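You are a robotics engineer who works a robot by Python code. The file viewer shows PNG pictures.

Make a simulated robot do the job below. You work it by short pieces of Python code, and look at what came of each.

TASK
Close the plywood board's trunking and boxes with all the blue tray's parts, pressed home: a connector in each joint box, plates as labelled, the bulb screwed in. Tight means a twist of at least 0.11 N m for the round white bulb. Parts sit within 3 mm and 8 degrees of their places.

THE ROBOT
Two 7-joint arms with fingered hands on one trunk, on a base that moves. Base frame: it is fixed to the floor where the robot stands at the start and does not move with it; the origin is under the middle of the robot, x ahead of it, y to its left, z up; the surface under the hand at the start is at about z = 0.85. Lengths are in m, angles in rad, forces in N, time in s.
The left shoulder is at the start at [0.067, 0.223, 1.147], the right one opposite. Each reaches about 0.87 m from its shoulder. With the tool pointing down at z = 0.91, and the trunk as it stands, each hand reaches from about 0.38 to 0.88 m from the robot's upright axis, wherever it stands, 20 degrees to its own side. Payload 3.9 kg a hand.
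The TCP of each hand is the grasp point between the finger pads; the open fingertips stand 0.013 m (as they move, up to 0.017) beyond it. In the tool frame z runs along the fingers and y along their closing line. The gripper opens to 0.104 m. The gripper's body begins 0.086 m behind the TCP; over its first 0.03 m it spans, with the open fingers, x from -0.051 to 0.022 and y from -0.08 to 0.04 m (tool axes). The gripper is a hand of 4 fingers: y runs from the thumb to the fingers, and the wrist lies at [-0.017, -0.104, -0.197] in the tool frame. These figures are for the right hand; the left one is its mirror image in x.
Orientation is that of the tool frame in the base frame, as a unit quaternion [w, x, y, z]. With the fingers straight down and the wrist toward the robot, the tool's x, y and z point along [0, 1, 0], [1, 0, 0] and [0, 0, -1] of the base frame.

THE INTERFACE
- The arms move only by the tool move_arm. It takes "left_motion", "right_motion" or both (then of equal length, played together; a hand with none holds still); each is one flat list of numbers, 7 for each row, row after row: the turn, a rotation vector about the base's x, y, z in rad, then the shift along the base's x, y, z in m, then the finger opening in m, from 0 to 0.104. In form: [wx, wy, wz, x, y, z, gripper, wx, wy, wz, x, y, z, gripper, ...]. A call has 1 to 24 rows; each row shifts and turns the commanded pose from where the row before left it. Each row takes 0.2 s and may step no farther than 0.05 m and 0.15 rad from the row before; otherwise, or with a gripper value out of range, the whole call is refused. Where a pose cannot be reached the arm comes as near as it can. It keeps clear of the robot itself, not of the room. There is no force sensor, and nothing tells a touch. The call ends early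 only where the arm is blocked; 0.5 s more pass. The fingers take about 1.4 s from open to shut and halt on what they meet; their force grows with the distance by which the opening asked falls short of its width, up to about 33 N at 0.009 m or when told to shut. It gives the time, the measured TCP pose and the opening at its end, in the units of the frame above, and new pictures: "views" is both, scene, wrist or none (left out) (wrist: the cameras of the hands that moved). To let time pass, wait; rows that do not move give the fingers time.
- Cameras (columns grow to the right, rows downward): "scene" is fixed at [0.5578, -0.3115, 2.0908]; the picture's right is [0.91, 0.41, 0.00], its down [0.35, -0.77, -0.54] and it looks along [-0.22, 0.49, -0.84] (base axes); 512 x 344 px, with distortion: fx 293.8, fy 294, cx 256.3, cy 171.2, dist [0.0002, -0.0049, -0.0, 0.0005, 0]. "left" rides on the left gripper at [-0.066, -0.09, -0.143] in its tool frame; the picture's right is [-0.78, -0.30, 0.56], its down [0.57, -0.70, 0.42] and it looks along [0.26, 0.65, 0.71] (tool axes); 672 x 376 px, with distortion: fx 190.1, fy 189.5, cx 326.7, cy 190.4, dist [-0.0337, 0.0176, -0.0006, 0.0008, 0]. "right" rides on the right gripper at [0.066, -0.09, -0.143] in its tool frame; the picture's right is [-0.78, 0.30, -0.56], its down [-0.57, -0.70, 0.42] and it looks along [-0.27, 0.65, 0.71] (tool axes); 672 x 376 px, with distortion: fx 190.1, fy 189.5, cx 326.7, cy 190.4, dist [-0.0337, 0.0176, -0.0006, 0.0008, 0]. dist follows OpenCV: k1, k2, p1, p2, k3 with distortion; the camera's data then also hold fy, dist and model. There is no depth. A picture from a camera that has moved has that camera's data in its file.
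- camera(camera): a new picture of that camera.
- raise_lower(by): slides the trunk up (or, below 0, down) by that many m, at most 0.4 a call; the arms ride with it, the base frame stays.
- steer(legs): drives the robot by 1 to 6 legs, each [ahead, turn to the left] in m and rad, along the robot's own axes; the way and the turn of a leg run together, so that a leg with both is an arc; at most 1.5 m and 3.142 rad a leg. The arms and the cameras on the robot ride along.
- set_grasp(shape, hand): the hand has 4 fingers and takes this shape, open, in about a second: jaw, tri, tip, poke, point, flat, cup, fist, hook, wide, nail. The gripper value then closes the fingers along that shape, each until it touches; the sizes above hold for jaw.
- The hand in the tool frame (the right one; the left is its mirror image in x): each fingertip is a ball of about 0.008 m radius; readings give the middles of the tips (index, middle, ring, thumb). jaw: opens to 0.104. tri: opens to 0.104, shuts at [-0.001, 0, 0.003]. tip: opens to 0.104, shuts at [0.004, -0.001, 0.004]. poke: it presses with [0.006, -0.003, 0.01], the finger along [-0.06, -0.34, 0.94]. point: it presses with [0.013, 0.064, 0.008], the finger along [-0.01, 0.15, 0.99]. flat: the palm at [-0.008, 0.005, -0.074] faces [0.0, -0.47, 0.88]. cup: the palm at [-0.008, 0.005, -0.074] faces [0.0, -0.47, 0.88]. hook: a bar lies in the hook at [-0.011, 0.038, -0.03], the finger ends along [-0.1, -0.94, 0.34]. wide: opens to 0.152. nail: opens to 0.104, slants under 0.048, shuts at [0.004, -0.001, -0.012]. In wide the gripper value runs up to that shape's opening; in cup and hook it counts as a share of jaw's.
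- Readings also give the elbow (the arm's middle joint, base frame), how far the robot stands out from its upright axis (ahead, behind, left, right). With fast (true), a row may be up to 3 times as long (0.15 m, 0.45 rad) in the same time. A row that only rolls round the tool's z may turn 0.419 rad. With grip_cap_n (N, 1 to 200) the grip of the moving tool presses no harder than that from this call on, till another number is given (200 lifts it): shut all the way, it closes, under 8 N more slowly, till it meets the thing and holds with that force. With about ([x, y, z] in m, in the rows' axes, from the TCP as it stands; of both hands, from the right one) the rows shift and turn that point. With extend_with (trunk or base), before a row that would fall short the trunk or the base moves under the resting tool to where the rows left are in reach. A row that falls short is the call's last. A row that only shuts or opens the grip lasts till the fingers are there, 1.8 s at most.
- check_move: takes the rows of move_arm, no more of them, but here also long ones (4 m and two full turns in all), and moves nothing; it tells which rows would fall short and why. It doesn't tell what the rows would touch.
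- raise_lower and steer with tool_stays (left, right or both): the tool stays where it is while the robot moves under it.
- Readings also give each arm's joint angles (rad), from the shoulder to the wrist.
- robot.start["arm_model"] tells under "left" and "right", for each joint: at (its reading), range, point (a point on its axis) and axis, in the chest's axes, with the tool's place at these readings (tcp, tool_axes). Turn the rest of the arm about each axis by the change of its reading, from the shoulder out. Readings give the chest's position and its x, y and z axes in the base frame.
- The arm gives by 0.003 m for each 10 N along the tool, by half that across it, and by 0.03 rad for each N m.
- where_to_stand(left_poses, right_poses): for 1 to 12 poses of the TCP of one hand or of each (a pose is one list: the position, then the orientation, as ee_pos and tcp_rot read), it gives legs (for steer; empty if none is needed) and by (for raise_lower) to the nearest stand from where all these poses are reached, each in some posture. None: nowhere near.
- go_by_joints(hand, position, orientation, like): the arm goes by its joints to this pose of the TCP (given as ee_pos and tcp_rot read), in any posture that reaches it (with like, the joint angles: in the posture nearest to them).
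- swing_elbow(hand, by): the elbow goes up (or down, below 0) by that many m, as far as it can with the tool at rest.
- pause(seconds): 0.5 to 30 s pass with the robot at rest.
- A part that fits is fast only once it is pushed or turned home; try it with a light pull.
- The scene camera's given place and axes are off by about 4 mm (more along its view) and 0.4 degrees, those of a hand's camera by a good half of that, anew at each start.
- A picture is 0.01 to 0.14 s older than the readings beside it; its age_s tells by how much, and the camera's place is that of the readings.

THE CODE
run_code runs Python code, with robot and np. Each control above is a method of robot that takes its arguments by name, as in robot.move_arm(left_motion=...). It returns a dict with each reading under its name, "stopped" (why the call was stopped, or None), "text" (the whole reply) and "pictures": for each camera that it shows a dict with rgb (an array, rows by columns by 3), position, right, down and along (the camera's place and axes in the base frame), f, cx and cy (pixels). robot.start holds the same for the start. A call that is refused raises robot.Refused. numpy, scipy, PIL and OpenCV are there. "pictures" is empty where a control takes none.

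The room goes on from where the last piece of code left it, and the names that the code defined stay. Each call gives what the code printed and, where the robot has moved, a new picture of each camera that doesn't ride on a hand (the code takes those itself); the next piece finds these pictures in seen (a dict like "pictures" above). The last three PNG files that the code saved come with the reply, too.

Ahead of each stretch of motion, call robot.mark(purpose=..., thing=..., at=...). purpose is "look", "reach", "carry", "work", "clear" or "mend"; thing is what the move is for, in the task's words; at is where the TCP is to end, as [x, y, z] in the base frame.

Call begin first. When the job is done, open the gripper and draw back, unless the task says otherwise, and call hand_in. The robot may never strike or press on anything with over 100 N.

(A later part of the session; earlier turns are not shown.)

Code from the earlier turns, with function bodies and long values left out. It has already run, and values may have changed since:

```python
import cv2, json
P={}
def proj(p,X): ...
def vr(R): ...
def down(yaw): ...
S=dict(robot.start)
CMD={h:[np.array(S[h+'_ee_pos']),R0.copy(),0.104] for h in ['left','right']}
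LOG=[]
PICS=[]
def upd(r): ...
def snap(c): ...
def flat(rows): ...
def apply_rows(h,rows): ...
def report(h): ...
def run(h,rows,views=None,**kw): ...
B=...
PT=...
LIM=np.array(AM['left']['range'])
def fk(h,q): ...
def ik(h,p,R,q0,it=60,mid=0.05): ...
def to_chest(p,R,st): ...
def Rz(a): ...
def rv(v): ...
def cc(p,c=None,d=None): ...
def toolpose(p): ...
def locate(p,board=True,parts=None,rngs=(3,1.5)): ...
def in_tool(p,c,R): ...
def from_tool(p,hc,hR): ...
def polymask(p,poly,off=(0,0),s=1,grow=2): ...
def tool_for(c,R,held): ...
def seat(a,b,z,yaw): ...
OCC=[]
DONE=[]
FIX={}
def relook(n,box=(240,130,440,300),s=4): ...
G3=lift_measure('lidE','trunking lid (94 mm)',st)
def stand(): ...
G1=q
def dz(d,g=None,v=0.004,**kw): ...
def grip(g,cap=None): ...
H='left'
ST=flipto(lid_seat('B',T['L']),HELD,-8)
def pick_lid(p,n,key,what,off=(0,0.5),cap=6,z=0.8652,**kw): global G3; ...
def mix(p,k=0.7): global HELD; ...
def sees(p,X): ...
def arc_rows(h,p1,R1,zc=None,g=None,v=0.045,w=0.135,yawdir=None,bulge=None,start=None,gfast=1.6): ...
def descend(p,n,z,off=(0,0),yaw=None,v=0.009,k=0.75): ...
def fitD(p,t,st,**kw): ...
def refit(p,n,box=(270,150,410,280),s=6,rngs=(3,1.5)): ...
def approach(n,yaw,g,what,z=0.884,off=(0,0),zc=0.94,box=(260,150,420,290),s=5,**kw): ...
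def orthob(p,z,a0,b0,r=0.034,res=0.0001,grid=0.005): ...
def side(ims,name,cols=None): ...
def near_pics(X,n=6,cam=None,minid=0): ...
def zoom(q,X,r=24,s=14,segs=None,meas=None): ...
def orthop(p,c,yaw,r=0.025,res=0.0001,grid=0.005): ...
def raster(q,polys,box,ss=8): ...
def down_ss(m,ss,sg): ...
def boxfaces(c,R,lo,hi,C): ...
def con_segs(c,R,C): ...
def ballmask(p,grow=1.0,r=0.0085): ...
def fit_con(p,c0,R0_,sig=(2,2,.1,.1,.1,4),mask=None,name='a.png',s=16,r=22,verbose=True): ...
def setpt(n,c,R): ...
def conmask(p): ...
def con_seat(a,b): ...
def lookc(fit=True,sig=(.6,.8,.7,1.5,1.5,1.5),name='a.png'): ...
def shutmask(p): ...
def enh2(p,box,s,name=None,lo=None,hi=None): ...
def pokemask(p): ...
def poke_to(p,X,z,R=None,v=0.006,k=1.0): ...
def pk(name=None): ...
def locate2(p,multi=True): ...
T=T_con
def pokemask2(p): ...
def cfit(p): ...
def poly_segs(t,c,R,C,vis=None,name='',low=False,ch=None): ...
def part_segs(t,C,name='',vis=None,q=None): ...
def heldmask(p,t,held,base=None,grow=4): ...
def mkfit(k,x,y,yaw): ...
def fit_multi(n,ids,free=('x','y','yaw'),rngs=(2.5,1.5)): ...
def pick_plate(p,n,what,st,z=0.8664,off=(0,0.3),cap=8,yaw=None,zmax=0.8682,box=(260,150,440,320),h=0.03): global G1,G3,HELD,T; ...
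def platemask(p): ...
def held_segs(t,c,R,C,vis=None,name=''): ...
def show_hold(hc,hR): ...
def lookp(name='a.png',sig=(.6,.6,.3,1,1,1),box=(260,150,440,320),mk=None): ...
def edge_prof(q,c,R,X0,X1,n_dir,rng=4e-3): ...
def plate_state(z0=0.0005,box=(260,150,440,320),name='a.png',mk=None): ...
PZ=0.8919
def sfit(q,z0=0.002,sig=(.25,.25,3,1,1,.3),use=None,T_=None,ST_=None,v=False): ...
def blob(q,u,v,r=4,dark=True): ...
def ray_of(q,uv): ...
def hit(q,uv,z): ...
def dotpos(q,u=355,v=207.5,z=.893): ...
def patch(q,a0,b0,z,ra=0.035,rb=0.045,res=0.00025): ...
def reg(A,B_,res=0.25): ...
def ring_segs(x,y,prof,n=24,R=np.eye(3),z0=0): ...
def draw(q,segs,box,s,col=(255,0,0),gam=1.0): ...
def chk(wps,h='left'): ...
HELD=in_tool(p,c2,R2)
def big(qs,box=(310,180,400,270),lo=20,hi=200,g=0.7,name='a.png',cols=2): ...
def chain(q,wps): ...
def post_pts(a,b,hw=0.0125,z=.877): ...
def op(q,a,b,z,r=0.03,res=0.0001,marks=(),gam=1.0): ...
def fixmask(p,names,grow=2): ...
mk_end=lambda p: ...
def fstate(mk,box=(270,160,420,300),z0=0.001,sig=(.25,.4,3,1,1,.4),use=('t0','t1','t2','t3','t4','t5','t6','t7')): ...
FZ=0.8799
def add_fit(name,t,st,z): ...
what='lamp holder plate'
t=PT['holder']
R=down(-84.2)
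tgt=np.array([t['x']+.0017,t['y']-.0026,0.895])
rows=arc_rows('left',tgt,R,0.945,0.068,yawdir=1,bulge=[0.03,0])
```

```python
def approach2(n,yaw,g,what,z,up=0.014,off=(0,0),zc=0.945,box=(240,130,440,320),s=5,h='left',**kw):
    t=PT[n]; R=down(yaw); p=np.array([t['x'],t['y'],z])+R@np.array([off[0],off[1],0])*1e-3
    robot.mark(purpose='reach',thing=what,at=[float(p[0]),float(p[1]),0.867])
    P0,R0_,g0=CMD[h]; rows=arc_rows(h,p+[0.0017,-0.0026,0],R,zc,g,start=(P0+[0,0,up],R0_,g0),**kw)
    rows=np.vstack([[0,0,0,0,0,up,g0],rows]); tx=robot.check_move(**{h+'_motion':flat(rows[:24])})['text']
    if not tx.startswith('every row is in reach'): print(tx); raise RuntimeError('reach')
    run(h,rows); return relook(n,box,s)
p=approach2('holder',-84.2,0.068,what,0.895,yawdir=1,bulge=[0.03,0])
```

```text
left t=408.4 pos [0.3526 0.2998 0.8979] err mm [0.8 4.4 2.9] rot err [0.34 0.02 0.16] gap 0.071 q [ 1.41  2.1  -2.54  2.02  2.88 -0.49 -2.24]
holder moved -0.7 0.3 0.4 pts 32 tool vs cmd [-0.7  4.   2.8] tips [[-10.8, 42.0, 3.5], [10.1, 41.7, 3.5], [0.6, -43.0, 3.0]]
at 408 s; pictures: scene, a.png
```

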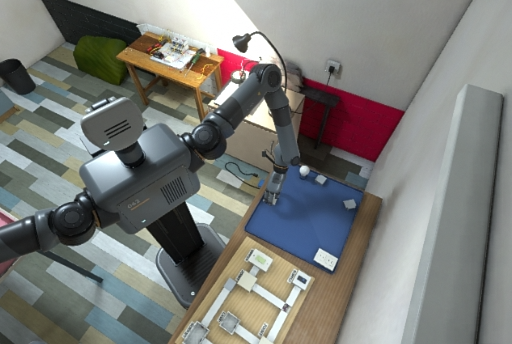

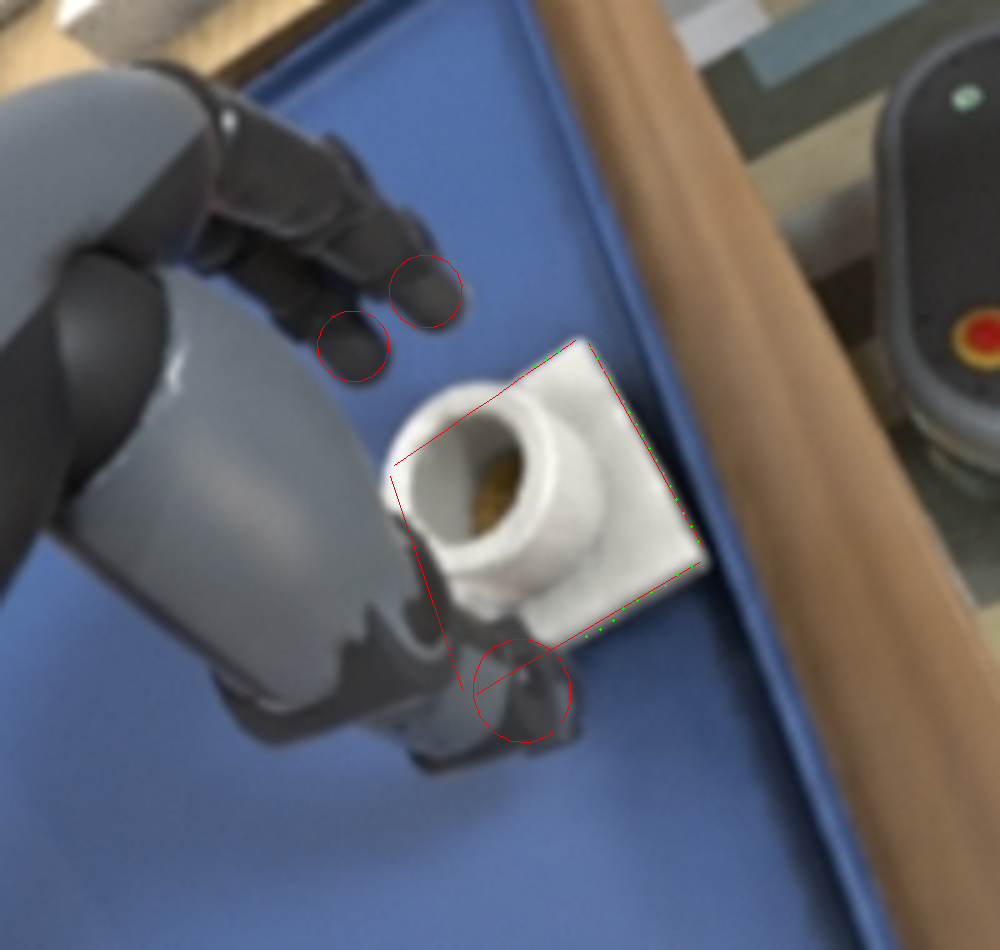

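```python
from scipy.optimize import least_squares
from scipy.ndimage import map_coordinates, gaussian_filter1d
def gray(q): return np.asarray(q['rgb']).astype(float).mean(2)
def edge_search(q,P,Pn,rng,sign,mask=None,thr=6,img=None):
    # P: 3D points on the edge, Pn: the same a little outward; sign +1: brighter outward; 0: any
    c_=cc(q); uv=proj(c_,P); un=proj(c_,Pn)-uv
    tg=np.gradient(uv,axis=0); n=np.c_[tg[:,1],-tg[:,0]]; n/=np.linalg.norm(n,axis=1)[:,None]; n*=np.sign((n*un).sum(1))[:,None]
    g=gray(q) if img is None else img; s=np.arange(-rng-1,rng+1.01,0.1); out=[]
    for i in range(len(P)):
        xy=uv[i]+s[:,None]*n[i]
        if xy.min()<2 or xy[:,0].max()>g.shape[1]-3 or xy[:,1].max()>g.shape[0]-3: continue
        if mask is not None and mask[np.round(xy[:,1]).astype(int),np.round(xy[:,0]).astype(int)].any(): continue
        pr=map_coordinates(g,[xy[:,1],xy[:,0]],order=3); d=gaussian_filter1d(pr,3,order=1)*10; d=d*sign if sign else np.abs(d)
        k=10+np.argmax(d[10:-10])
        if d[k]>thr and 10<k<len(d)-11: out.append((i,*xy[k],*n[i],d[k]))
    return np.array(out).reshape(-1,6)
def circ(c,R,r,z,n=48):
    a=np.linspace(0,2*np.pi,n,endpoint=False); return c+(R@np.stack([r*np.cos(a),r*np.sin(a),z+0*a])).T
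def show_pts(q,X,r,s,pts,curves=(),gam=1.0):
    from PIL import ImageDraw
    uv=proj(cc(q),np.array(X)[None])[0]; u,v=int(uv[0]),int(uv[1]); box=(u-r,v-r,u+r,v+r)
    I=draw(q,[(C[i],C[i+1]) for C in curves for i in range(len(C)-1)],box,s,gam=gam); D=ImageDraw.Draw(I)
    for m in pts:
        for x,y in m[:,1:3]: x=(x+.5-box[0])*s;y=(y+.5-box[1])*s; D.ellipse([x-1.5,y-1.5,x+1.5,y+1.5],fill=(0,255,0))
    D.text((3,3),str(q['id']),fill=(255,255,0)); return I
t=PT['holder']; Xh=np.array([t['x'],t['y'],.888]); L=near_pics(Xh,12); print(L)
PI={q['id']:q for q in PICS}
I3=np.eye(3)
side([show_pts(PI[l[1]],Xh,32,7,[],[circ(Xh*[1,1,0],I3,.0185,.889),circ(Xh*[1,1,0],I3,.0135,.889),circ(Xh*[1,1,0],I3,.0185,.8635)]) for l in L[:9]],'a.png',3)
```

```text
[(0.143, 186, 'left', [382.0, 295.0], [-0.022, -0.041, 0.136]), (0.144, 187, 'left', [328.0, 310.0], [-0.031, -0.072, 0.121]), (0.145, 60, 'left', [572.0, 156.0], [0.022, 0.077, 0.122]), (0.146, 59, 'left', [573.0, 155.0], [0.022, 0.077, 0.121]), (0.161, 58, 'left', [561.0, 174.0], [0.024, 0.076, 0.14]), (0.169, 61, 'left', [551.0, 184.0], [0.022, 0.076, 0.149]), (0.178, 124, 'left', [274.0, 298.0], [-0.118, -0.054, 0.122]), (0.179, 125, 'left', [274.0, 298.0], [-0.119, -0.055, 0.122]), (0.182, 191, 'left', [274.0, 313.0], [-0.041, -0.128, 0.124]), (0.183, 190, 'left', [274.0, 313.0], [-0.041, -0.128, 0.124]), (0.189, 261, 'left', [333.0, 225.0], [-0.074, 0.084, 0.152]), (0.191, 123, 'left', [288.0, 293.0], [-0.121, -0.05, 0.138])]
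at 408 s; pictures: a.png
```

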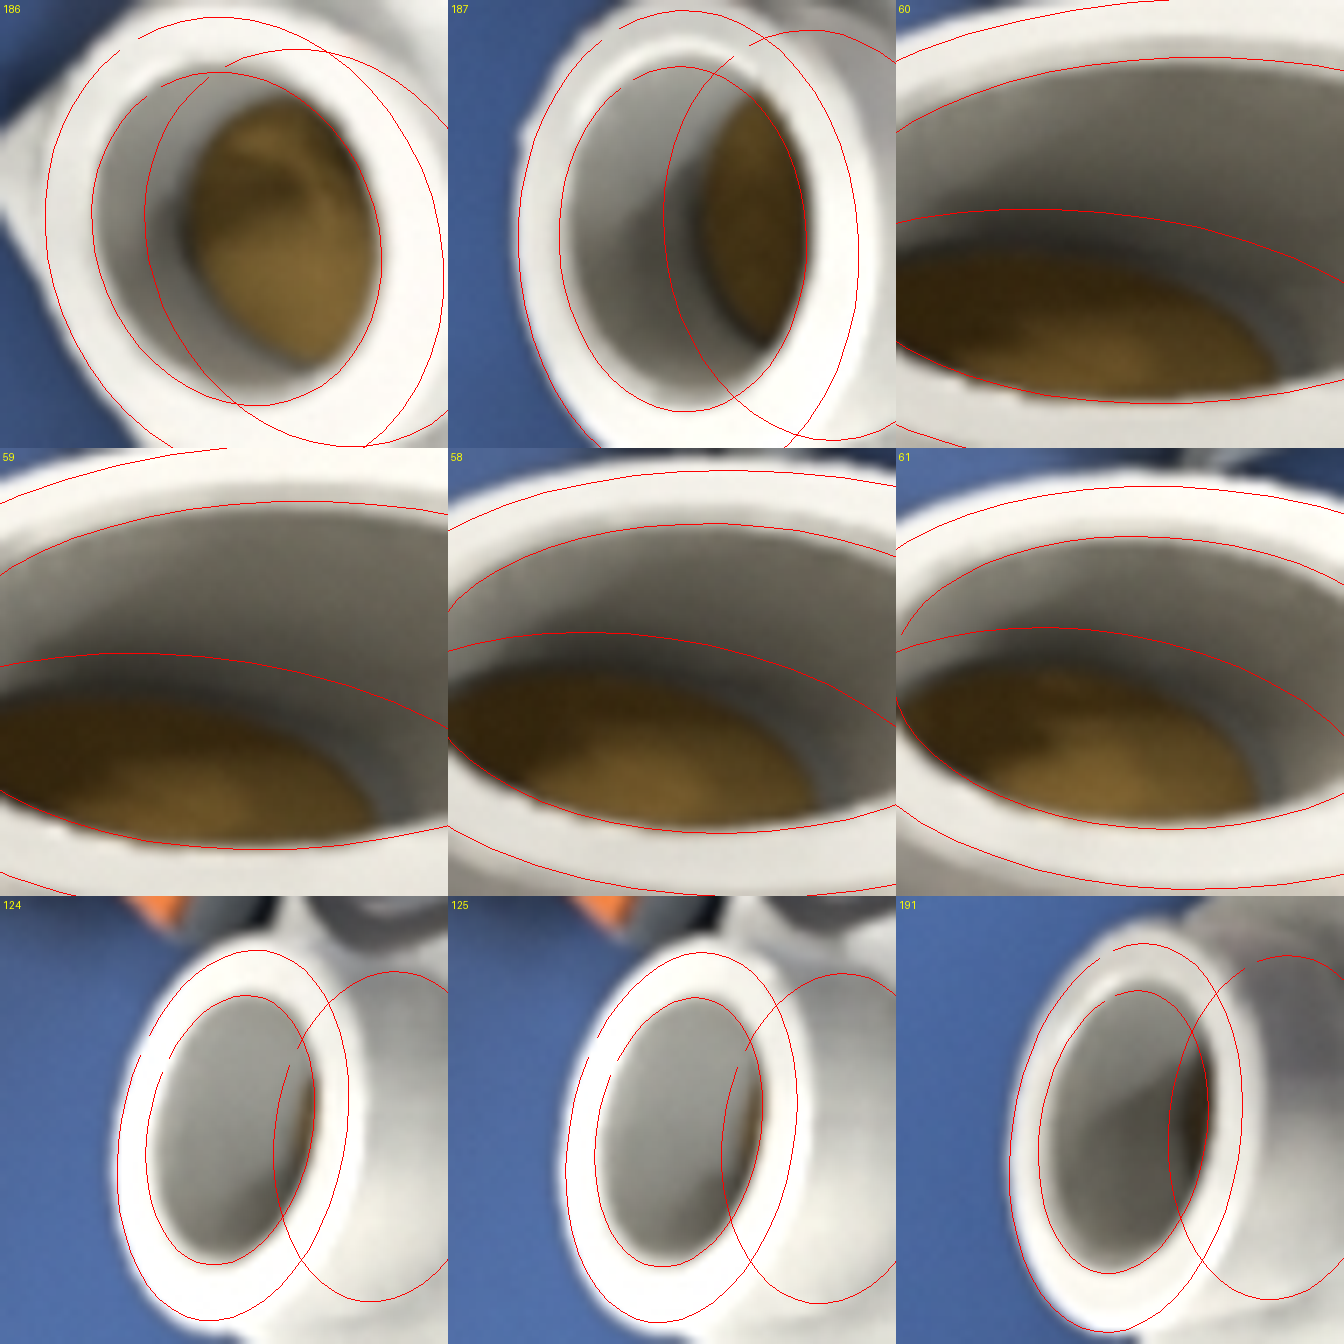

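```python
def fit_circle(qs,x0,sign=1,rngs=(3,1.5),free=(0,1,2,3),maskf=None,n=48,thr=6,v=True):
    x=np.array(x0,float)
    for rng in rngs:
        M=[edge_search(q,circ(np.r_[x[:2],0],I3,x[3],x[2],n),circ(np.r_[x[:2],0],I3,x[3]+.001,x[2],n),rng,sign,None if maskf is None else maskf(q),thr) for q in qs]
        def res(y):
            xx=x.copy(); xx[list(free)]=y; P=circ(np.r_[xx[:2],0],I3,xx[3],xx[2],n)
            return np.concatenate([((proj(cc(q),P[m[:,0].astype(int)])-m[:,1:3])*m[:,3:5]).sum(1) for q,m in zip(qs,M) if len(m)])
        r=least_squares(res,x[list(free)],loss='soft_l1',f_scale=0.3,x_scale=1e-3); x[list(free)]=r.x
    if v: print('circle',(x*1e3).round(2),'rms',np.sqrt(np.mean(r.fun**2)).round(2),[len(m) for m in M])
    return x,M
qs=[PI[i] for i in (186,187,60,58,61,124,191,261,123)]
xc,M=fit_circle(qs,[t['x'],t['y'],.889,.0133])
for q in qs: fit_circle([q],xc,free=(0,1))
print(t['x'],t['y'])
xb,M2=fit_circle([PI[i] for i in (186,187,60,58,61)],[xc[0],xc[1],.868,.012],rngs=(4,2),thr=2)
side([show_pts(q,Xh,32,7,[m],[circ(np.r_[xc[:2],0],I3,xc[3],xc[2]),circ(np.r_[xb[:2],0],I3,xb[3],xb[2]),circ(np.r_[xc[:2],0],I3,.0195,xc[2]-.001)]) for q,m in zip(qs,M)][::2]+[show_pts(qs[-2],Xh,32,7,[M[-2]],[circ(np.r_[xc[:2],0],I3,xc[3],xc[2]),circ(np.r_[xc[:2],0],I3,.0195,.8635)])],'a.png',3)
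```

```text
circle [350.15 297.79 887.88  13.45] rms 0.33 [45, 45, 48, 48, 48, 48, 42, 48, 48]
circle [350.42 297.94 887.88  13.45] rms 0.17 [46]
circle [350.42 297.53 887.88  13.45] rms 0.17 [44]
circle [350.08 297.75 887.88  13.45] rms 0.18 [48]
circle [350.13 297.76 887.88  13.45] rms 0.12 [48]
circle [350.17 297.82 887.88  13.45] rms 0.13 [48]
circle [349.75 297.92 887.88  13.45] rms 0.26 [48]
circle [350.29 297.67 887.88  13.45] rms 0.35 [41]
circle [350.35 297.81 887.88  13.45] rms 0.3 [48]
circle [349.9  298.   887.88  13.45] rms 0.18 [48]
0.3494268071657211 0.29827702314057825
circle [350.89 298.07 869.4   11.92] rms 0.95 [30, 23, 17, 20, 26]
at 408 s; pictures: a.png
```

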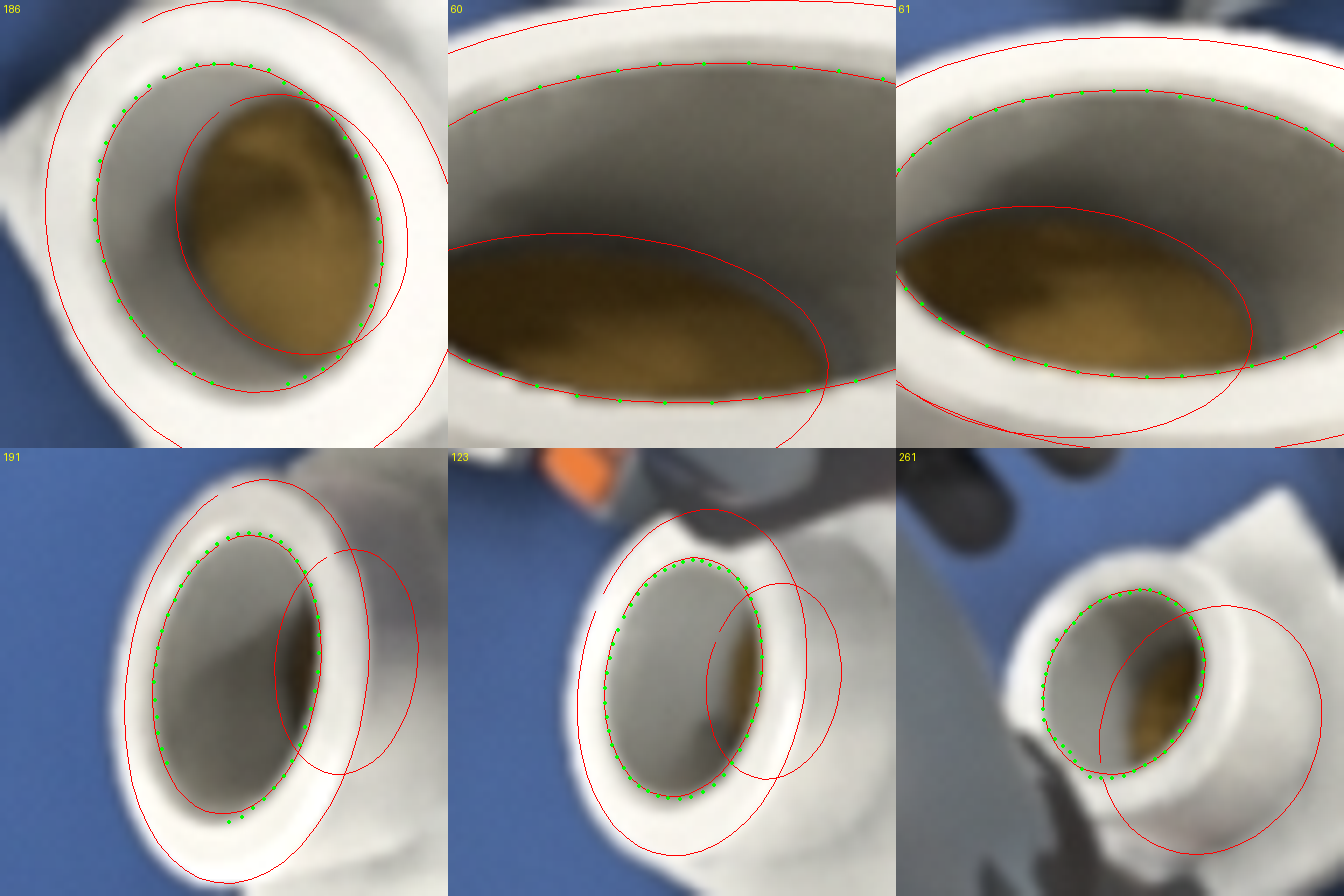

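```python
PT['holder'].update(x=xc[0],y=xc[1],z=0.8635,yaw=6.0)
CZ=xc[2]-0.8635; CR=xc[3]
st=seat(B['a3'],B['bj'],PZ,0)
ok=pick_plate(p,'holder',what,st,off=(0,0.3),box=(250,130,440,310))
```

```text
left t=408.7 pos [0.353  0.2998 0.8976] err mm [ 2.   5.8 33.1] rot err [0.22 0.13 0.16] gap 0.071 q [ 1.41  2.1  -2.54  2.02  2.88 -0.49 -2.24]
at [0.352  0.2994 0.8974] [ 1.   5.4 33. ]
HIGH
Traceback (most recent call last):
  File "code263", line 4, in <module>
    ok=pick_plate(p,'holder',what,st,off=(0,0.3),box=(250,130,440,310))
  File "code195", line 9, in pick_plate
    if tp[2]>zmax: print('HIGH'); overlay(cc(q),all_part_segs(q)+tipsegs(q),box,5,'a.png'); return False
                                                                 ~~~~~~~^^^
  File "code19", line 16, in tipsegs
    tp,tR=toolpose(p); return [s for t in p['tips'][[0,1,3]] for s in circ(tp+tR@t,0.008,cc(p)['position'])]
                                                                      ~~~~^^^^^^^^^^^^^^^^^^^^^^^^^^^^^^^^^
TypeError: circ() missing 1 required positional argument: 'z'
at 409 s; pictures: scene
```

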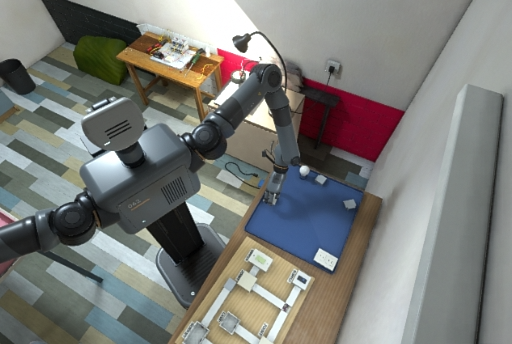

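```python
circ3=circ
def circ(c,r,C,n=16):
    d=(c-C)/np.linalg.norm(c-C);a=np.cross(d,[0,0,1.]);a/=np.linalg.norm(a);b=np.cross(d,a)
    P_=[c+r*(np.cos(t)*a+np.sin(t)*b) for t in np.linspace(0,2*np.pi,n+1)]
    return [(P_[i],P_[i+1]) for i in range(n)]
def fit_circle(qs,x0,sign=1,rngs=(3,1.5),free=(0,1,2,3),maskf=None,n=48,thr=6,v=True):
    x=np.array(x0,float)
    for rng in rngs:
        M=[edge_search(q,circ3(np.r_[x[:2],0],I3,x[3],x[2],n),circ3(np.r_[x[:2],0],I3,x[3]+.001,x[2],n),rng,sign,None if maskf is None else maskf(q),thr) for q in qs]
        def res(y):
            xx=x.copy(); xx[list(free)]=y; P_=circ3(np.r_[xx[:2],0],I3,xx[3],xx[2],n)
            return np.concatenate([((proj(cc(q),P_[m[:,0].astype(int)])-m[:,1:3])*m[:,3:5]).sum(1) for q,m in zip(qs,M) if len(m)])
        r=least_squares(res,x[list(free)],loss='soft_l1',f_scale=0.3,x_scale=1e-3); x[list(free)]=r.x
    if v: print('circle',(x*1e3).round(2),'rms',np.sqrt(np.mean(r.fun**2)).round(2),[len(m) for m in M])
    return x,M
print(type(P),type(L))
def family(h,q,p,R,n=60,ds=0.06):
    pc,Rc_=to_chest(np.array(p),R,stand()); out=[]
    for sgn in (1,-1):
        qq=np.array(q,float); prev=None
        for k in range(n):
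            for it in range(6):
                pp,RR,ax,pt=fk(h,qq); e=np.r_[pc-pp,0.3*vr(Rc_@RR.T)]; J=np.vstack([np.cross(ax,pp-pt).T,0.3*ax.T]); qq=qq+np.linalg.pinv(J)@e
            nv=np.linalg.svd(J)[2][-1]
            nv=nv*(sgn*np.sign(nv[2]) if prev is None else np.sign(nv@prev)); prev=nv
            out.append((sgn*k,qq.copy(),Rz(stand()[2])@pt[3]+[0,0,stand()[3]],min((qq-LIM[:,0]).min(),(LIM[:,1]-qq).min()))); qq=qq+nv*ds
    return sorted(out,key=lambda x:x[0])
q0=np.array(S['left_joint angles'])
for k,qq,el,m in family('left',q0,[0.352,0.296,0.897],down(-84.2),n=80)[::6]: print(k,qq.round(2),el.round(3),round(m,2))
print(robot.check_move(left_motion=[0,0,0,0,0,0,0.068])['text'])
print(LOG[-2][1],LOG[-1][1])
```

```text
<class 'dict'> <class 'list'>
-79 [ 3.3   3.98 -1.78  1.94  0.34 -2.16 -2.15] [0.177 0.103 1.095] -1.41
-73 [ 3.1   3.96 -1.95  1.98  0.54 -2.11 -2.01] [0.142 0.127 1.091] -1.39
-67 [ 2.91  3.9  -2.12  2.01  0.74 -2.03 -1.88] [0.107 0.157 1.093] -1.34
-61 [ 2.72  3.82 -2.27  2.04  0.92 -1.92 -1.77] [0.075 0.194 1.103] -1.25
-55 [ 2.54  3.69 -2.41  2.07  1.09 -1.77 -1.68] [0.048 0.239 1.124] -1.12
-49 [ 2.38  3.53 -2.53  2.09  1.25 -1.6  -1.61] [0.031 0.287 1.156] -0.96
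-43 [ 2.24  3.34 -2.63  2.1   1.41 -1.4  -1.56] [0.028 0.336 1.197] -0.77
-37 [ 2.11  3.13 -2.7   2.11  1.56 -1.19 -1.54] [0.04  0.379 1.244] -0.56
-31 [ 2.    2.91 -2.75  2.12  1.72 -0.99 -1.56] [0.067 0.413 1.292] -0.35
-25 [ 1.9   2.7  -2.77  2.12  1.91 -0.8  -1.61] [0.106 0.435 1.337] -0.21
-19 [ 1.81  2.5  -2.77  2.11  2.13 -0.66 -1.72] [0.149 0.443 1.373] -0.2
-13 [ 1.71  2.34 -2.74  2.09  2.37 -0.56 -1.87] [0.188 0.442 1.398] -0.18
-7 [ 1.6   2.21 -2.68  2.06  2.62 -0.51 -2.05] [0.222 0.437 1.414] -0.12
-1 [ 1.45  2.11 -2.57  2.03  2.86 -0.49 -2.22] [0.249 0.429 1.424] -0.01
4 [ 1.28  2.06 -2.42  2.01  3.   -0.49 -2.32] [0.264 0.424 1.428] -0.14
10 [ 1.03  2.02 -2.2   2.01  3.11 -0.5  -2.4 ] [0.275 0.42  1.431] -0.25
16 [ 0.78  2.01 -1.96  2.    3.18 -0.5  -2.45] [0.281 0.417 1.432] -0.32
22 [ 0.53  2.   -1.71  2.    3.24 -0.51 -2.48] [0.285 0.415 1.433] -0.38
28 [ 0.28  1.99 -1.46  1.99  3.29 -0.51 -2.51] [0.289 0.413 1.433] -0.43
34 [ 0.02  1.99 -1.21  1.98  3.34 -0.52 -2.53] [0.292 0.412 1.433] -0.48
40 [-0.23  2.   -0.96  1.97  3.39 -0.53 -2.56] [0.295 0.409 1.434] -0.53
46 [-0.49  2.01 -0.72  1.95  3.44 -0.54 -2.59] [0.299 0.406 1.434] -0.58
52 [-0.74  2.02 -0.48  1.92  3.51 -0.55 -2.63] [0.305 0.402 1.435] -0.65
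58 [-0.99  2.07 -0.26  1.89  3.61 -0.58 -2.71] [0.315 0.393 1.436] -0.75
64 [-1.2   2.16 -0.13  1.84  3.79 -0.64 -2.83] [0.335 0.375 1.436] -0.93
70 [-1.33  2.31 -0.11  1.8   4.02 -0.75 -2.98] [0.362 0.346 1.432] -1.16
76 [-1.43  2.48 -0.16  1.77  4.25 -0.89 -3.09] [0.39  0.308 1.422] -1.39
every row is in reach
left fingertips at the last pose, as now bent (base frame): [[0.344, 0.256, 0.894], [0.366, 0.258, 0.894], [0.38, 0.308, 0.952], [0.346, 0.341, 0.895]]
[0.35184375 0.2954079  0.895     ] [0.35099922 0.29402594 0.86447808]
at 409 s; pictures: scene
```

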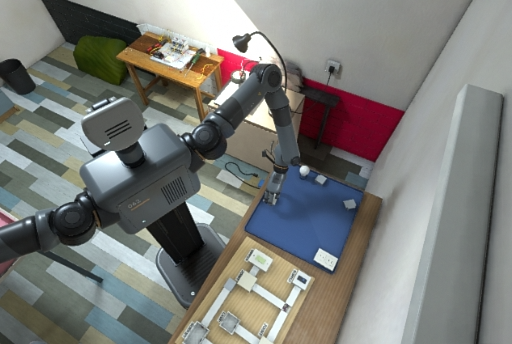

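```python
def best_margin(q,p,R,dzt=0,h='left'):
    F=family(h,q,np.array(p)-[0,0,dzt],R,n=25,ds=0.06); b=max(F,key=lambda x:x[3]); return b
def track(q,wps,n=8):
    out=[]
    for (p0,y0,d0),(p1,y1,d1) in zip(wps[:-1],wps[1:]):
        w=9
        for s in np.linspace(0,1,n+1)[1:]:
            b=best_margin(q,np.array(p0)+(np.array(p1)-p0)*s,down(y0+(y1-y0)*s),d0+(d1-d0)*s); q=b[1]; w=min(w,b[3])
        out.append((round(w,2),round(b[3],2)))
    return out,q.round(2)
Ph=[0.352,0.296,0.897]; Pl=[0.351,0.296,0.866]
for d in (-0.15,-0.1,-0.05,0,0.05,0.1,0.14): print(d,track(q0,[(Ph,-84.2,0),(Ph,-84.2,d),(Pl,-84.2,d)],4))
for y in (-95,-105,-120): print(y,track(q0,[(Ph,-84.2,0),(Ph,y,0),(Pl,y,0)],4))
```

```text
-0.15 ([(np.float64(-0.0), np.float64(-0.0)), (np.float64(0.01), np.float64(0.08))], array([ 0.85,  2.48, -1.79,  2.33,  2.79, -0.68, -1.99]))
-0.1 ([(np.float64(0.13), np.float64(0.13)), (np.float64(0.15), np.float64(0.2))], array([ 1.08,  2.36, -2.08,  2.25,  2.66, -0.6 , -1.97]))
-0.05 ([(np.float64(0.1), np.float64(0.24)), (np.float64(0.14), np.float64(0.14))], array([ 1.32,  2.2 , -2.41,  2.11,  2.73, -0.52, -2.1 ]))
0 ([(np.float64(-0.01), np.float64(-0.01)), (np.float64(-0.29), np.float64(-0.29))], array([ 2.06,  2.86, -2.86,  2.03,  1.74, -0.91, -1.61]))
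0.05 ([(np.float64(-0.45), np.float64(0.2)), (np.float64(0.24), np.float64(0.35))], array([-0.78,  1.51, -0.27,  1.87,  2.51, -0.46, -1.96]))
0.1 ([(np.float64(-0.45), np.float64(0.44)), (np.float64(0.47), np.float64(0.53))], array([-0.61,  1.34, -0.41,  1.73,  2.34, -0.5 , -1.92]))
0.14 ([(np.float64(0.08), np.float64(0.55)), (np.float64(0.57), np.float64(0.63))], array([-0.52,  1.19, -0.46,  1.58,  2.23, -0.55, -1.92]))
-95 ([(np.float64(-0.0), np.float64(0.05)), (np.float64(-0.2), np.float64(0.0))], array([-0.84,  1.8 , -0.24,  1.92,  2.86, -0.53, -2.26]))
-105 ([(np.float64(0.02), np.float64(0.14)), (np.float64(0.01), np.float64(0.28))], array([-0.87,  1.73, -0.15,  1.94,  2.57, -0.63, -2.14]))
-120 ([(np.float64(0.05), np.float64(0.3)), (np.float64(0.25), np.float64(0.47))], array([-0.68,  1.73, -0.3 ,  1.95,  2.39, -0.75, -2.17]))
at 409 s; pictures: none, as the robot has not moved
```

```python
robot.mark(purpose='reach',thing=what,at=[float(xc[0]),float(xc[1]),0.867])
r=robot.raise_lower(by=-0.1,tool_stays='both'); upd(r); print(r['text'][:1200])
print(robot.check_move(left_motion=[0,0,0,0,0,-0.03,0.068])['text'])
```

```text
time: 410.8
left_ee_pos: [0.3521, 0.2997, 0.897]
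left_tcp_rot: [-0.003, 0.999, 0.052, 0.0]
left_finger_gap: 0.071
left_shape: tri
left_fingertips: [[-0.0108, 0.042, 0.0035], [0.0101, 0.0417, 0.0035], [0.0298, -0.0075, -0.054], [0.0006, -0.043, 0.003]]
left_joint angles: [1.089, 2.48, -2.019, 2.313, 2.573, -0.675, -1.866]
left_elbow: [0.1583, 0.4198, 1.3799]
right_ee_pos: [0.2189, -0.4998, 1.1307]
right_tcp_rot: [-0.399, 0.698, 0.118, 0.583]
right_finger_gap: 0.0444
right_shape: nail
right_fingertips: [[0.0097, 0.0298, -0.0107], [-0.0101, -0.004, -0.0455], [-0.0308, -0.007, -0.0542], [-0.0002, -0.0312, -0.0129]]
right_joint angles: [1.187, 2.365, -1.712, 2.14, -2.698, -0.691, -0.127]
right_elbow: [-0.2156, -0.4073, 1.3707]
trunk travel left (down, up): [-0.694, 0.246]
robot x, y, heading: [0.0023, -0.0019, -0.453]
stands out: [0.471, 0.241, 0.578, 0.565]
chest position: [0.0007, -0.001, 1.2433]
chest axes: [[0.8976, -0.4409, 0.0], [0.4409, 0.8976, 0.0], [0.0, -0.0001, 1.0]]
every row is in reach
left fingertips at the last pose, as now bent (base frame): [[0.346, 0.256, 0.863], [0.368, 0.258, 0.863], [0.381, 0.309, 0.921], [0.348, 0.342, 0.865]]
at 411 s; pictures: scene
```

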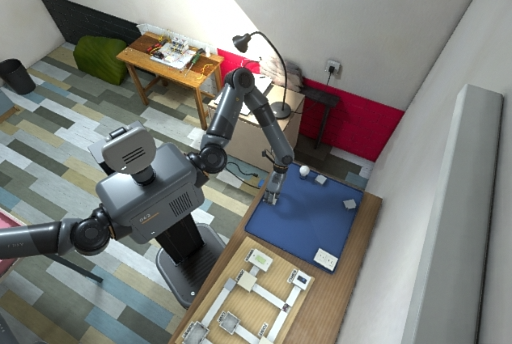

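```python
import re,ast
def resync(h):
    tips=np.array(S[h+'_fingertips']); E=[];Rs=[]
    from scipy.spatial.transform import Rotation as Ro
    acc=[]
    for k in range(5):
        d=np.ones(3)*k*0.0002
        tx=robot.check_move(**{h+'_motion':[0,0,0,*map(float,d),float(CMD[h][2])]})['text']
        acc.append(np.array(ast.literal_eval(tx[tx.index('[['):tx.index(']]')+2]))-d)
    Y=np.mean(acc,0); Rr,_=Ro.align_vectors(Y-Y.mean(0),tips-tips.mean(0)); Rm=Rr.as_matrix(); pos=Y.mean(0)-Rm@tips.mean(0)
    print(h,'cmd',pos.round(4),'vs old',((pos-CMD[h][0])*1e3).round(1),np.degrees(vr(Rm@CMD[h][1].T)).round(2),'meas',S[h+'_ee_pos'])
    return pos,Rm
pos,Rm=resync('left'); CMD['left'][0]=pos
pr,Rr=resync('right'); CMD['right'][0]=pr
def run(h,rows,views=None,**kw):
    rows=np.asarray(rows,float)
    for i in range(0,len(rows),24):
        part=rows[i:i+24]; last=i+24>=len(rows)
        a={h+'_motion':flat(part)}; a.update(kw)
        if views and last: a['views']=views
        r=robot.move_arm(**a); upd(r); apply_rows(h,part)
        LOG.append((h,CMD[h][0].copy(),CMD[h][1].copy(),CMD[h][2],dict(S)))
        if r['stopped'] or any('out of reach' in k for k in r):
            print('STOPPED',r['stopped']); print(r['text']); report(h); raise RuntimeError('move fell short')
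    report(h); return r
p=snap('left'); p['skip']=tuple(DONE); tp,tR=locate(p); print(tp.round(4),((tp-CMD['left'][0])*1e3).round(1),np.degrees(vr(tR@CMD['left'][1].T)).round(2))
fit_circle([p],xc,free=(0,1));
```

```text
left cmd [0.3523 0.2988 0.8971] vs old [ 1.3  4.8 32.6] [0.92 0.25 0.72] meas [0.3521, 0.2997, 0.897]
right cmd [ 0.2205 -0.5003  1.1306] vs old [ 0.5 -0.3  0.6] [ 0.15 -0.13 -0.47] meas [0.2189, -0.4998, 1.1307]
[0.3516 0.2991 0.8978] [-0.6  0.4  0.8] [0.06 0.01 0.07]
circle [350.74 297.94 887.88  13.45] rms 0.3 [48]
at 411 s; pictures: scene
```

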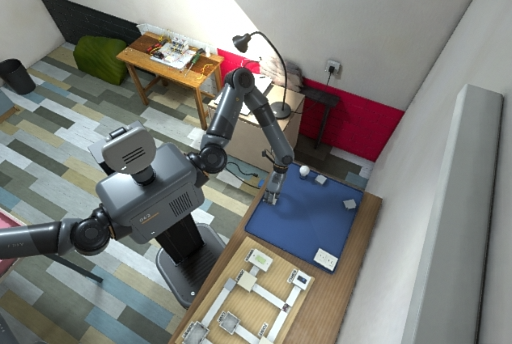

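```python
ok=pick_plate(p,'holder',what,st,off=(0,0.3),box=(250,130,440,310))
```

```text
left t=412.0 pos [0.351  0.2966 0.8676] err mm [ 0.  -0.1  1.6] rot err [-0.01  0.11  0.04] gap 0.0709 q [ 1.14  2.38 -2.14  2.25  2.6  -0.6  -1.93]
at [0.3497 0.2973 0.8678] [-1.3  0.6  1.8]
left t=413.9 pos [0.3509 0.2963 0.8673] err mm [-0.1 -0.4  1.3] rot err [0.   0.   0.04] gap 0.0523 q [ 1.14  2.37 -2.14  2.25  2.6  -0.6  -1.93]
gap 0.0523 tool z 0.8673 vs cmd [-2.8 -0.5  1.3] tips [[-9.6, 33.9, 3.7], [10.8, 33.9, 3.9], [0.6, -35.5, 3.0]]
held dx [-2.18 -1.08 -0.    0.01 -0.01 -0.02] sd [0.25 0.22 0.05 0.1  0.1  0.22] {'t1': (14, -0.27), 't2': (34, -0.05), 't3': (12, -0.03)}
in tool [-0.07 -0.27  3.83] rot [-0.02  0.11  0.06] k 90
left t=415.3 pos [0.3514 0.2969 0.8961] err mm [0.4 0.2 0.1] rot err [0.34 0.02 0.16] gap 0.0526 q [ 1.09  2.48 -2.02  2.32  2.57 -0.67 -1.86]
held dx [ 0.1   0.27 -0.15  0.02 -2.12  0.03] sd [0.26 0.42 0.61 0.76 1.06 0.26] {'t1': (14, 0.01), 't2': (34, -0.05), 't3': (13, -0.01)}
in tool [ 0.02 -0.55  3.98] rot [2.11 0.13 0.08] k 90
gap 0.0526 [[-10.2, 33.4, 4.5], [10.3, 34.0, 3.4], [-0.5, -37.4, 3.3]]
at 415 s; pictures: scene, a.png, b.png
```

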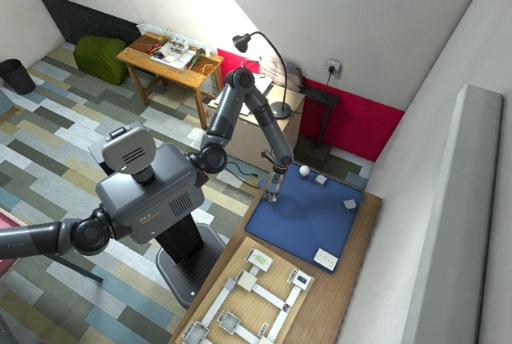

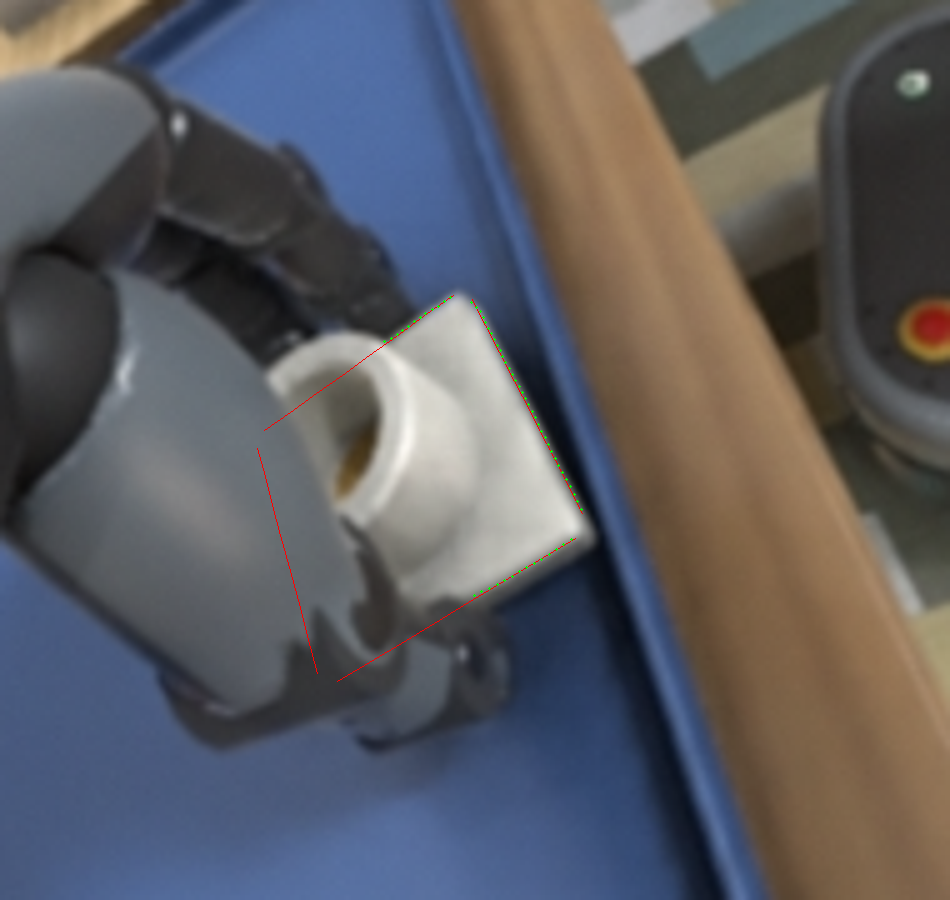

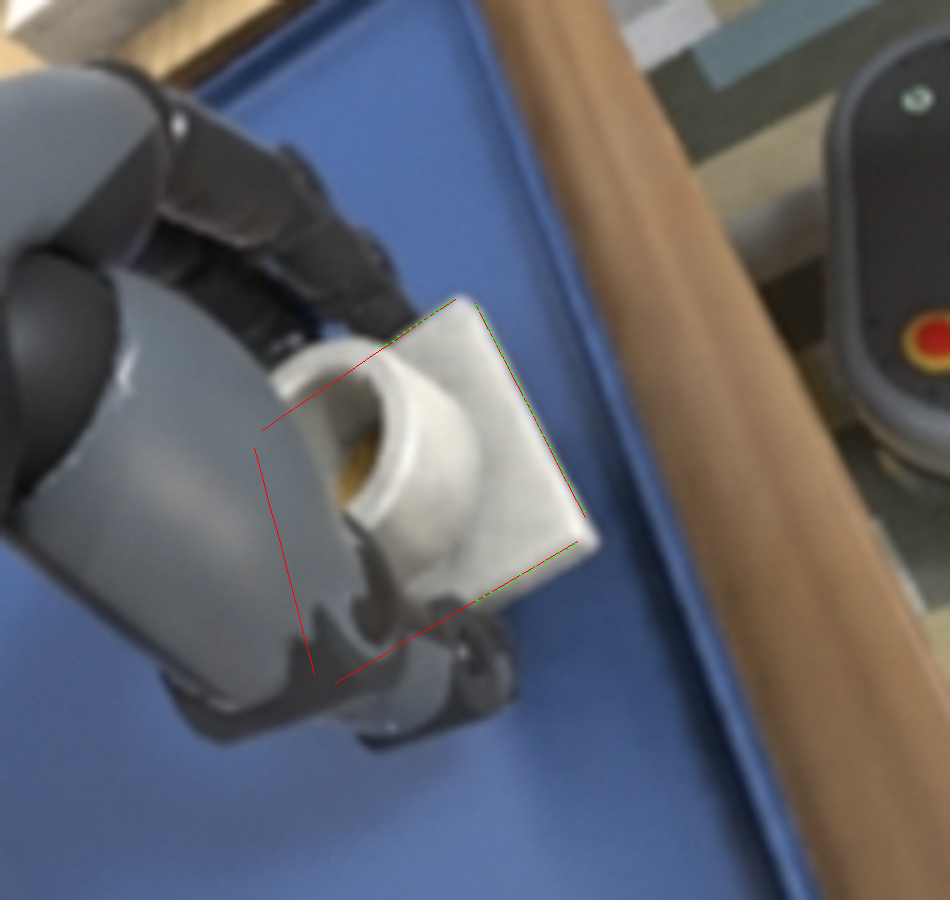

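```python
THM=lambda p: polymask(p,[(250,130),(282,190),(303,203),(315,228),(325,243),(345,250),(350,280),(250,290)],(0,0),0,0) if False else None
def thumbmask(p):
    m=np.zeros(p['rgb'].shape[:2],np.uint8); cv2.fillPoly(m,[np.array([(250,150),(285,183),(305,203),(319,232),(324,237),(331,248),(345,248),(354,262),(354,285),(250,290)],np.int32)],1); return m>0
def holder_meas(q,c,R,rng):
    out=[]; mk=thumbmask(q); hw=T['L']/2
    Pc=circ3(np.zeros(3),I3,CR,CZ,64); Pn=circ3(np.zeros(3),I3,CR+.001,CZ,64)
    m=edge_search(q,c+Pc@R.T,c+Pn@R.T,rng,1,mk,6); out.append(('c',Pc[m[:,0].astype(int)],m))
    tR=toolpose(q)[1]; ex=R.T@tR[:,0]; ey=R.T@tR[:,1]; ex=np.round(ex);ey=np.round(ey)
    for nm,n_,t_,lo,hi,sg in (('x',-ex,ey,-.024,.024,-1),('y+',ey,ex,-.025,-.012,-1),('y-',-ey,ex,-.025,-.008,-1)):
        s=np.arange(lo,hi,.0015); Pe=n_*hw+s[:,None]*t_
        m=edge_search(q,c+Pe@R.T,c+(Pe+n_*.001)@R.T,rng,sg,mk,4); out.append((nm,Pe[m[:,0].astype(int)],m))
    return out
def holder_res(q,c,R,Ms): return {nm:((proj(cc(q),c+Pe@R.T)-m[:,1:3])*m[:,3:5]).sum(1) for nm,Pe,m in Ms if len(m)}
def holder_fit(q,c0,R0_,sig,bias,use=('c','x','y+','y-'),rngs=(2.5,1.3)):
    x=np.zeros(6); PR=lambda x:(c0+R0_@x[:3]*1e-3,R0_@rv(np.radians(x[3:])))
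    for rng in rngs:
        Ms=[m for m in holder_meas(q,*PR(x),rng) if m[0] in use]
        def res(x):
            r=holder_res(q,*PR(x),Ms); return np.r_[np.concatenate([(v-bias.get(k,0))/0.25/np.sqrt(max(1,len(v)/(8 if k=='c' else 3))) for k,v in r.items()]),x/np.array(sig)]
        x=least_squares(res,x,loss='soft_l1').x
    r=holder_res(q,*PR(x),Ms); print('dx',x.round(2),{k:(len(v),round(float(np.median(v)),2)) for k,v in r.items()}); q['Ms']=Ms
    return PR(x)
Hc=HELD
c0,R0h=from_tool(G1,*Hc); R0h=Rz(np.degrees(np.arctan2(R0h[1,0],R0h[0,0]))); c0[2]=.8635
c1,R1=holder_fit(G1,c0,R0h,(3,3,.01,.01,.01,.01),{},use=('c',)); H1=in_tool(G1,c1,R1); show_hold(*H1)
Ms=holder_meas(G1,c1,R1,2.0); HB={k:float(np.median(v)) for k,v in holder_res(G1,c1,R1,Ms).items()}; HB['c']=0; print(HB)
c3,R3=holder_fit(G3,*from_tool(G3,*H1),(.5,.8,1,2,2,.7),HB); HELD=in_tool(G3,c3,R3); show_hold(*HELD)
side([show_pts(q,c_+[0,0,.008],50,7,[m[2] for m in Ms_],[circ3(c_,R_,CR,CZ)]) for q,c_,R_,Ms_ in ((G1,c1,R1,Ms),(G3,c3,R3,G3['Ms']))],'a.png')
```

```text
dx [ 0.39 -0.55 -0.    0.    0.   -0.  ] {'c': (32, 0.1)}
in tool [ 0.41 -0.    3.83] rot [-0.03  0.1   0.08] k 90
{'c': 0, 'x': -1.0999999999999992, 'y+': 0.0, 'y-': -0.8499999999999985}
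dx [ 0.18  0.31 -1.01 -0.46  0.13 -0.18] {'c': (32, 0.02), 'x': (30, -1.02), 'y+': (9, 0.01), 'y-': (11, -0.87)}
in tool [ 0.59 -0.31  4.84] rot [-0.16 -0.36 -0.1 ] k 90
at 415 s; pictures: a.png
```

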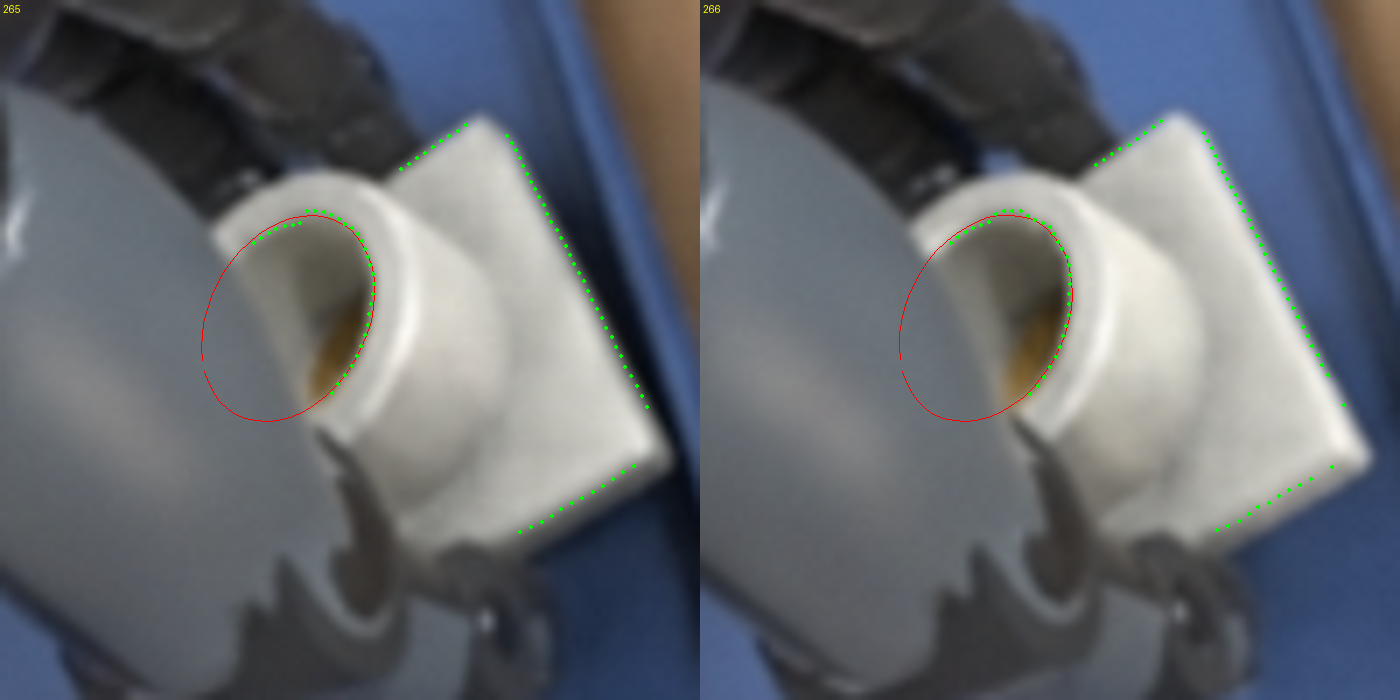

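```python
best=min(((abs(np.degrees(vr(tool_for(st[0],st[1]@Rz(k),HELD)[1]@down(-98).T))[2]),k) for k in (0,90,180,270))); print(best)
st=(st[0],st[1]@Rz(best[1]))
tp_,tR_=tool_for(st[0]+[0,0,.014],st[1],HELD)
for bl in (0.0,0.03,0.06):
    rows=arc_rows('left',tp_,tR_,0.942,bulge=[bl,0]); print(bl,len(rows),robot.check_move(left_motion=flat(rows[:24]))['text'][:200])
    Pm=CMD['left'][0]+np.cumsum(rows[:,3:6],0); ys=-84.2+np.degrees(np.cumsum(rows[:,2])); q=np.array(S['left_joint angles']); out=[]
    for a_,y_ in zip(Pm,ys):
        q,e,mg,pt=ik('left',*to_chest(a_,down(y_),stand()),q,it=25); out.append(round(float(mg),2))
    print(out,q.round(2))
```

```text
(np.float64(0.1450692721929438), 0)
0.0 16 left hand would fall short: row 4, 5, 6, 7, 8, 9, 10 (row 4: joint 4, 5 at its end (1 is at the shoulder); short by 0.032 m and 0.017 rad; another posture of the arm reaches the last pose; with extend
[0.02, 0.0, 0.0, 0.0, 0.0, 0.0, 0.0, 0.0, 0.0, 0.0, 0.0, 0.0, 0.0, 0.0, 0.0, 0.0] [-1.05  2.57  0.82  2.    2.56  0.06 -0.55]
0.03 16 left hand would fall short: row 5, 11, 12, 13, 15, 16 (row 5: joint 4, 5 at its end (1 is at the shoulder); short by 0.032 m and 0.017 rad; another posture of the arm reaches the last pose; with exten
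[0.02, 0.0, 0.0, 0.0, 0.0, 0.0, 0.0, 0.0, 0.06, 0.1, 0.0, 0.0, 0.0, 0.0, 0.0, 0.0] [-1.15  2.57  0.91  1.99  0.79 -0.05  0.95]
0.06 16 every row is in reach
left fingertips at the last pose, as now bent (base frame): [[0.404, -0.282, 0.906], [0.425, -0.285, 0.906], [0.448, -0.251, 0.976], [0.423, -0.214, 0.908]]
[0.02, 0.0, 0.04, 0.01, 0.0, 0.0, 0.0, 0.02, 0.07, 0.13, 0.2, 0.27, 0.36, 0.45, 0.52, 0.54] [ 0.63  0.6  -0.9   1.97  0.93 -1.14 -0.07]
at 415 s; pictures: scene
```

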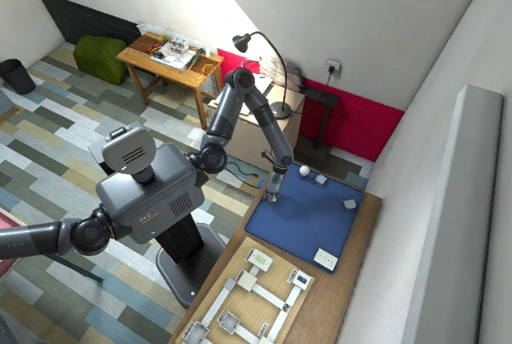

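```python
def margins(rows,h='left'):
    q=np.array(S[h+'_joint angles']); pos=CMD[h][0].copy(); R_=CMD[h][1].copy(); out=[]
    for r_ in rows:
        pos=pos+r_[3:6]; R_=rv(r_[:3])@R_
        q,e,mg,pt=ik(h,*to_chest(pos,R_,stand()),q,it=25); out.append(round(float(mg),2) if e<0.002 else -1)
    return out,q.round(2)
for bl in (0.09,0.12,0.15):
    rows=arc_rows('left',tp_,tR_,0.945,bulge=[bl,0]); print(bl,len(rows),robot.check_move(left_motion=flat(rows[:24]))['text'][:30],*margins(rows))
```

```text
0.09 17 every row is in reach
left fin [0.02, -1, 0.07, 0.06, 0.06, 0.06, 0.07, 0.09, 0.12, 0.17, 0.21, 0.27, 0.32, 0.38, 0.45, 0.5, 0.53] [ 0.78  0.72 -1.06  1.99  1.   -1.    0.04]
0.12 18 every row is in reach
left fin [0.02, 0.0, 0.09, 0.11, 0.12, 0.13, 0.15, 0.18, 0.21, 0.24, 0.27, 0.3, 0.34, 0.37, 0.41, 0.44, 0.49, 0.51] [ 0.99  0.82 -1.28  2.    1.06 -0.82  0.16]
0.15 18 every row is in reach
left fin [0.02, 0.01, 0.11, 0.15, 0.18, 0.21, 0.25, 0.28, 0.32, 0.35, 0.37, 0.39, 0.4, 0.41, 0.43, 0.44, 0.48, 0.5] [ 1.22  0.87 -1.54  2.01  1.1  -0.63  0.28]
at 415 s; pictures: scene
```

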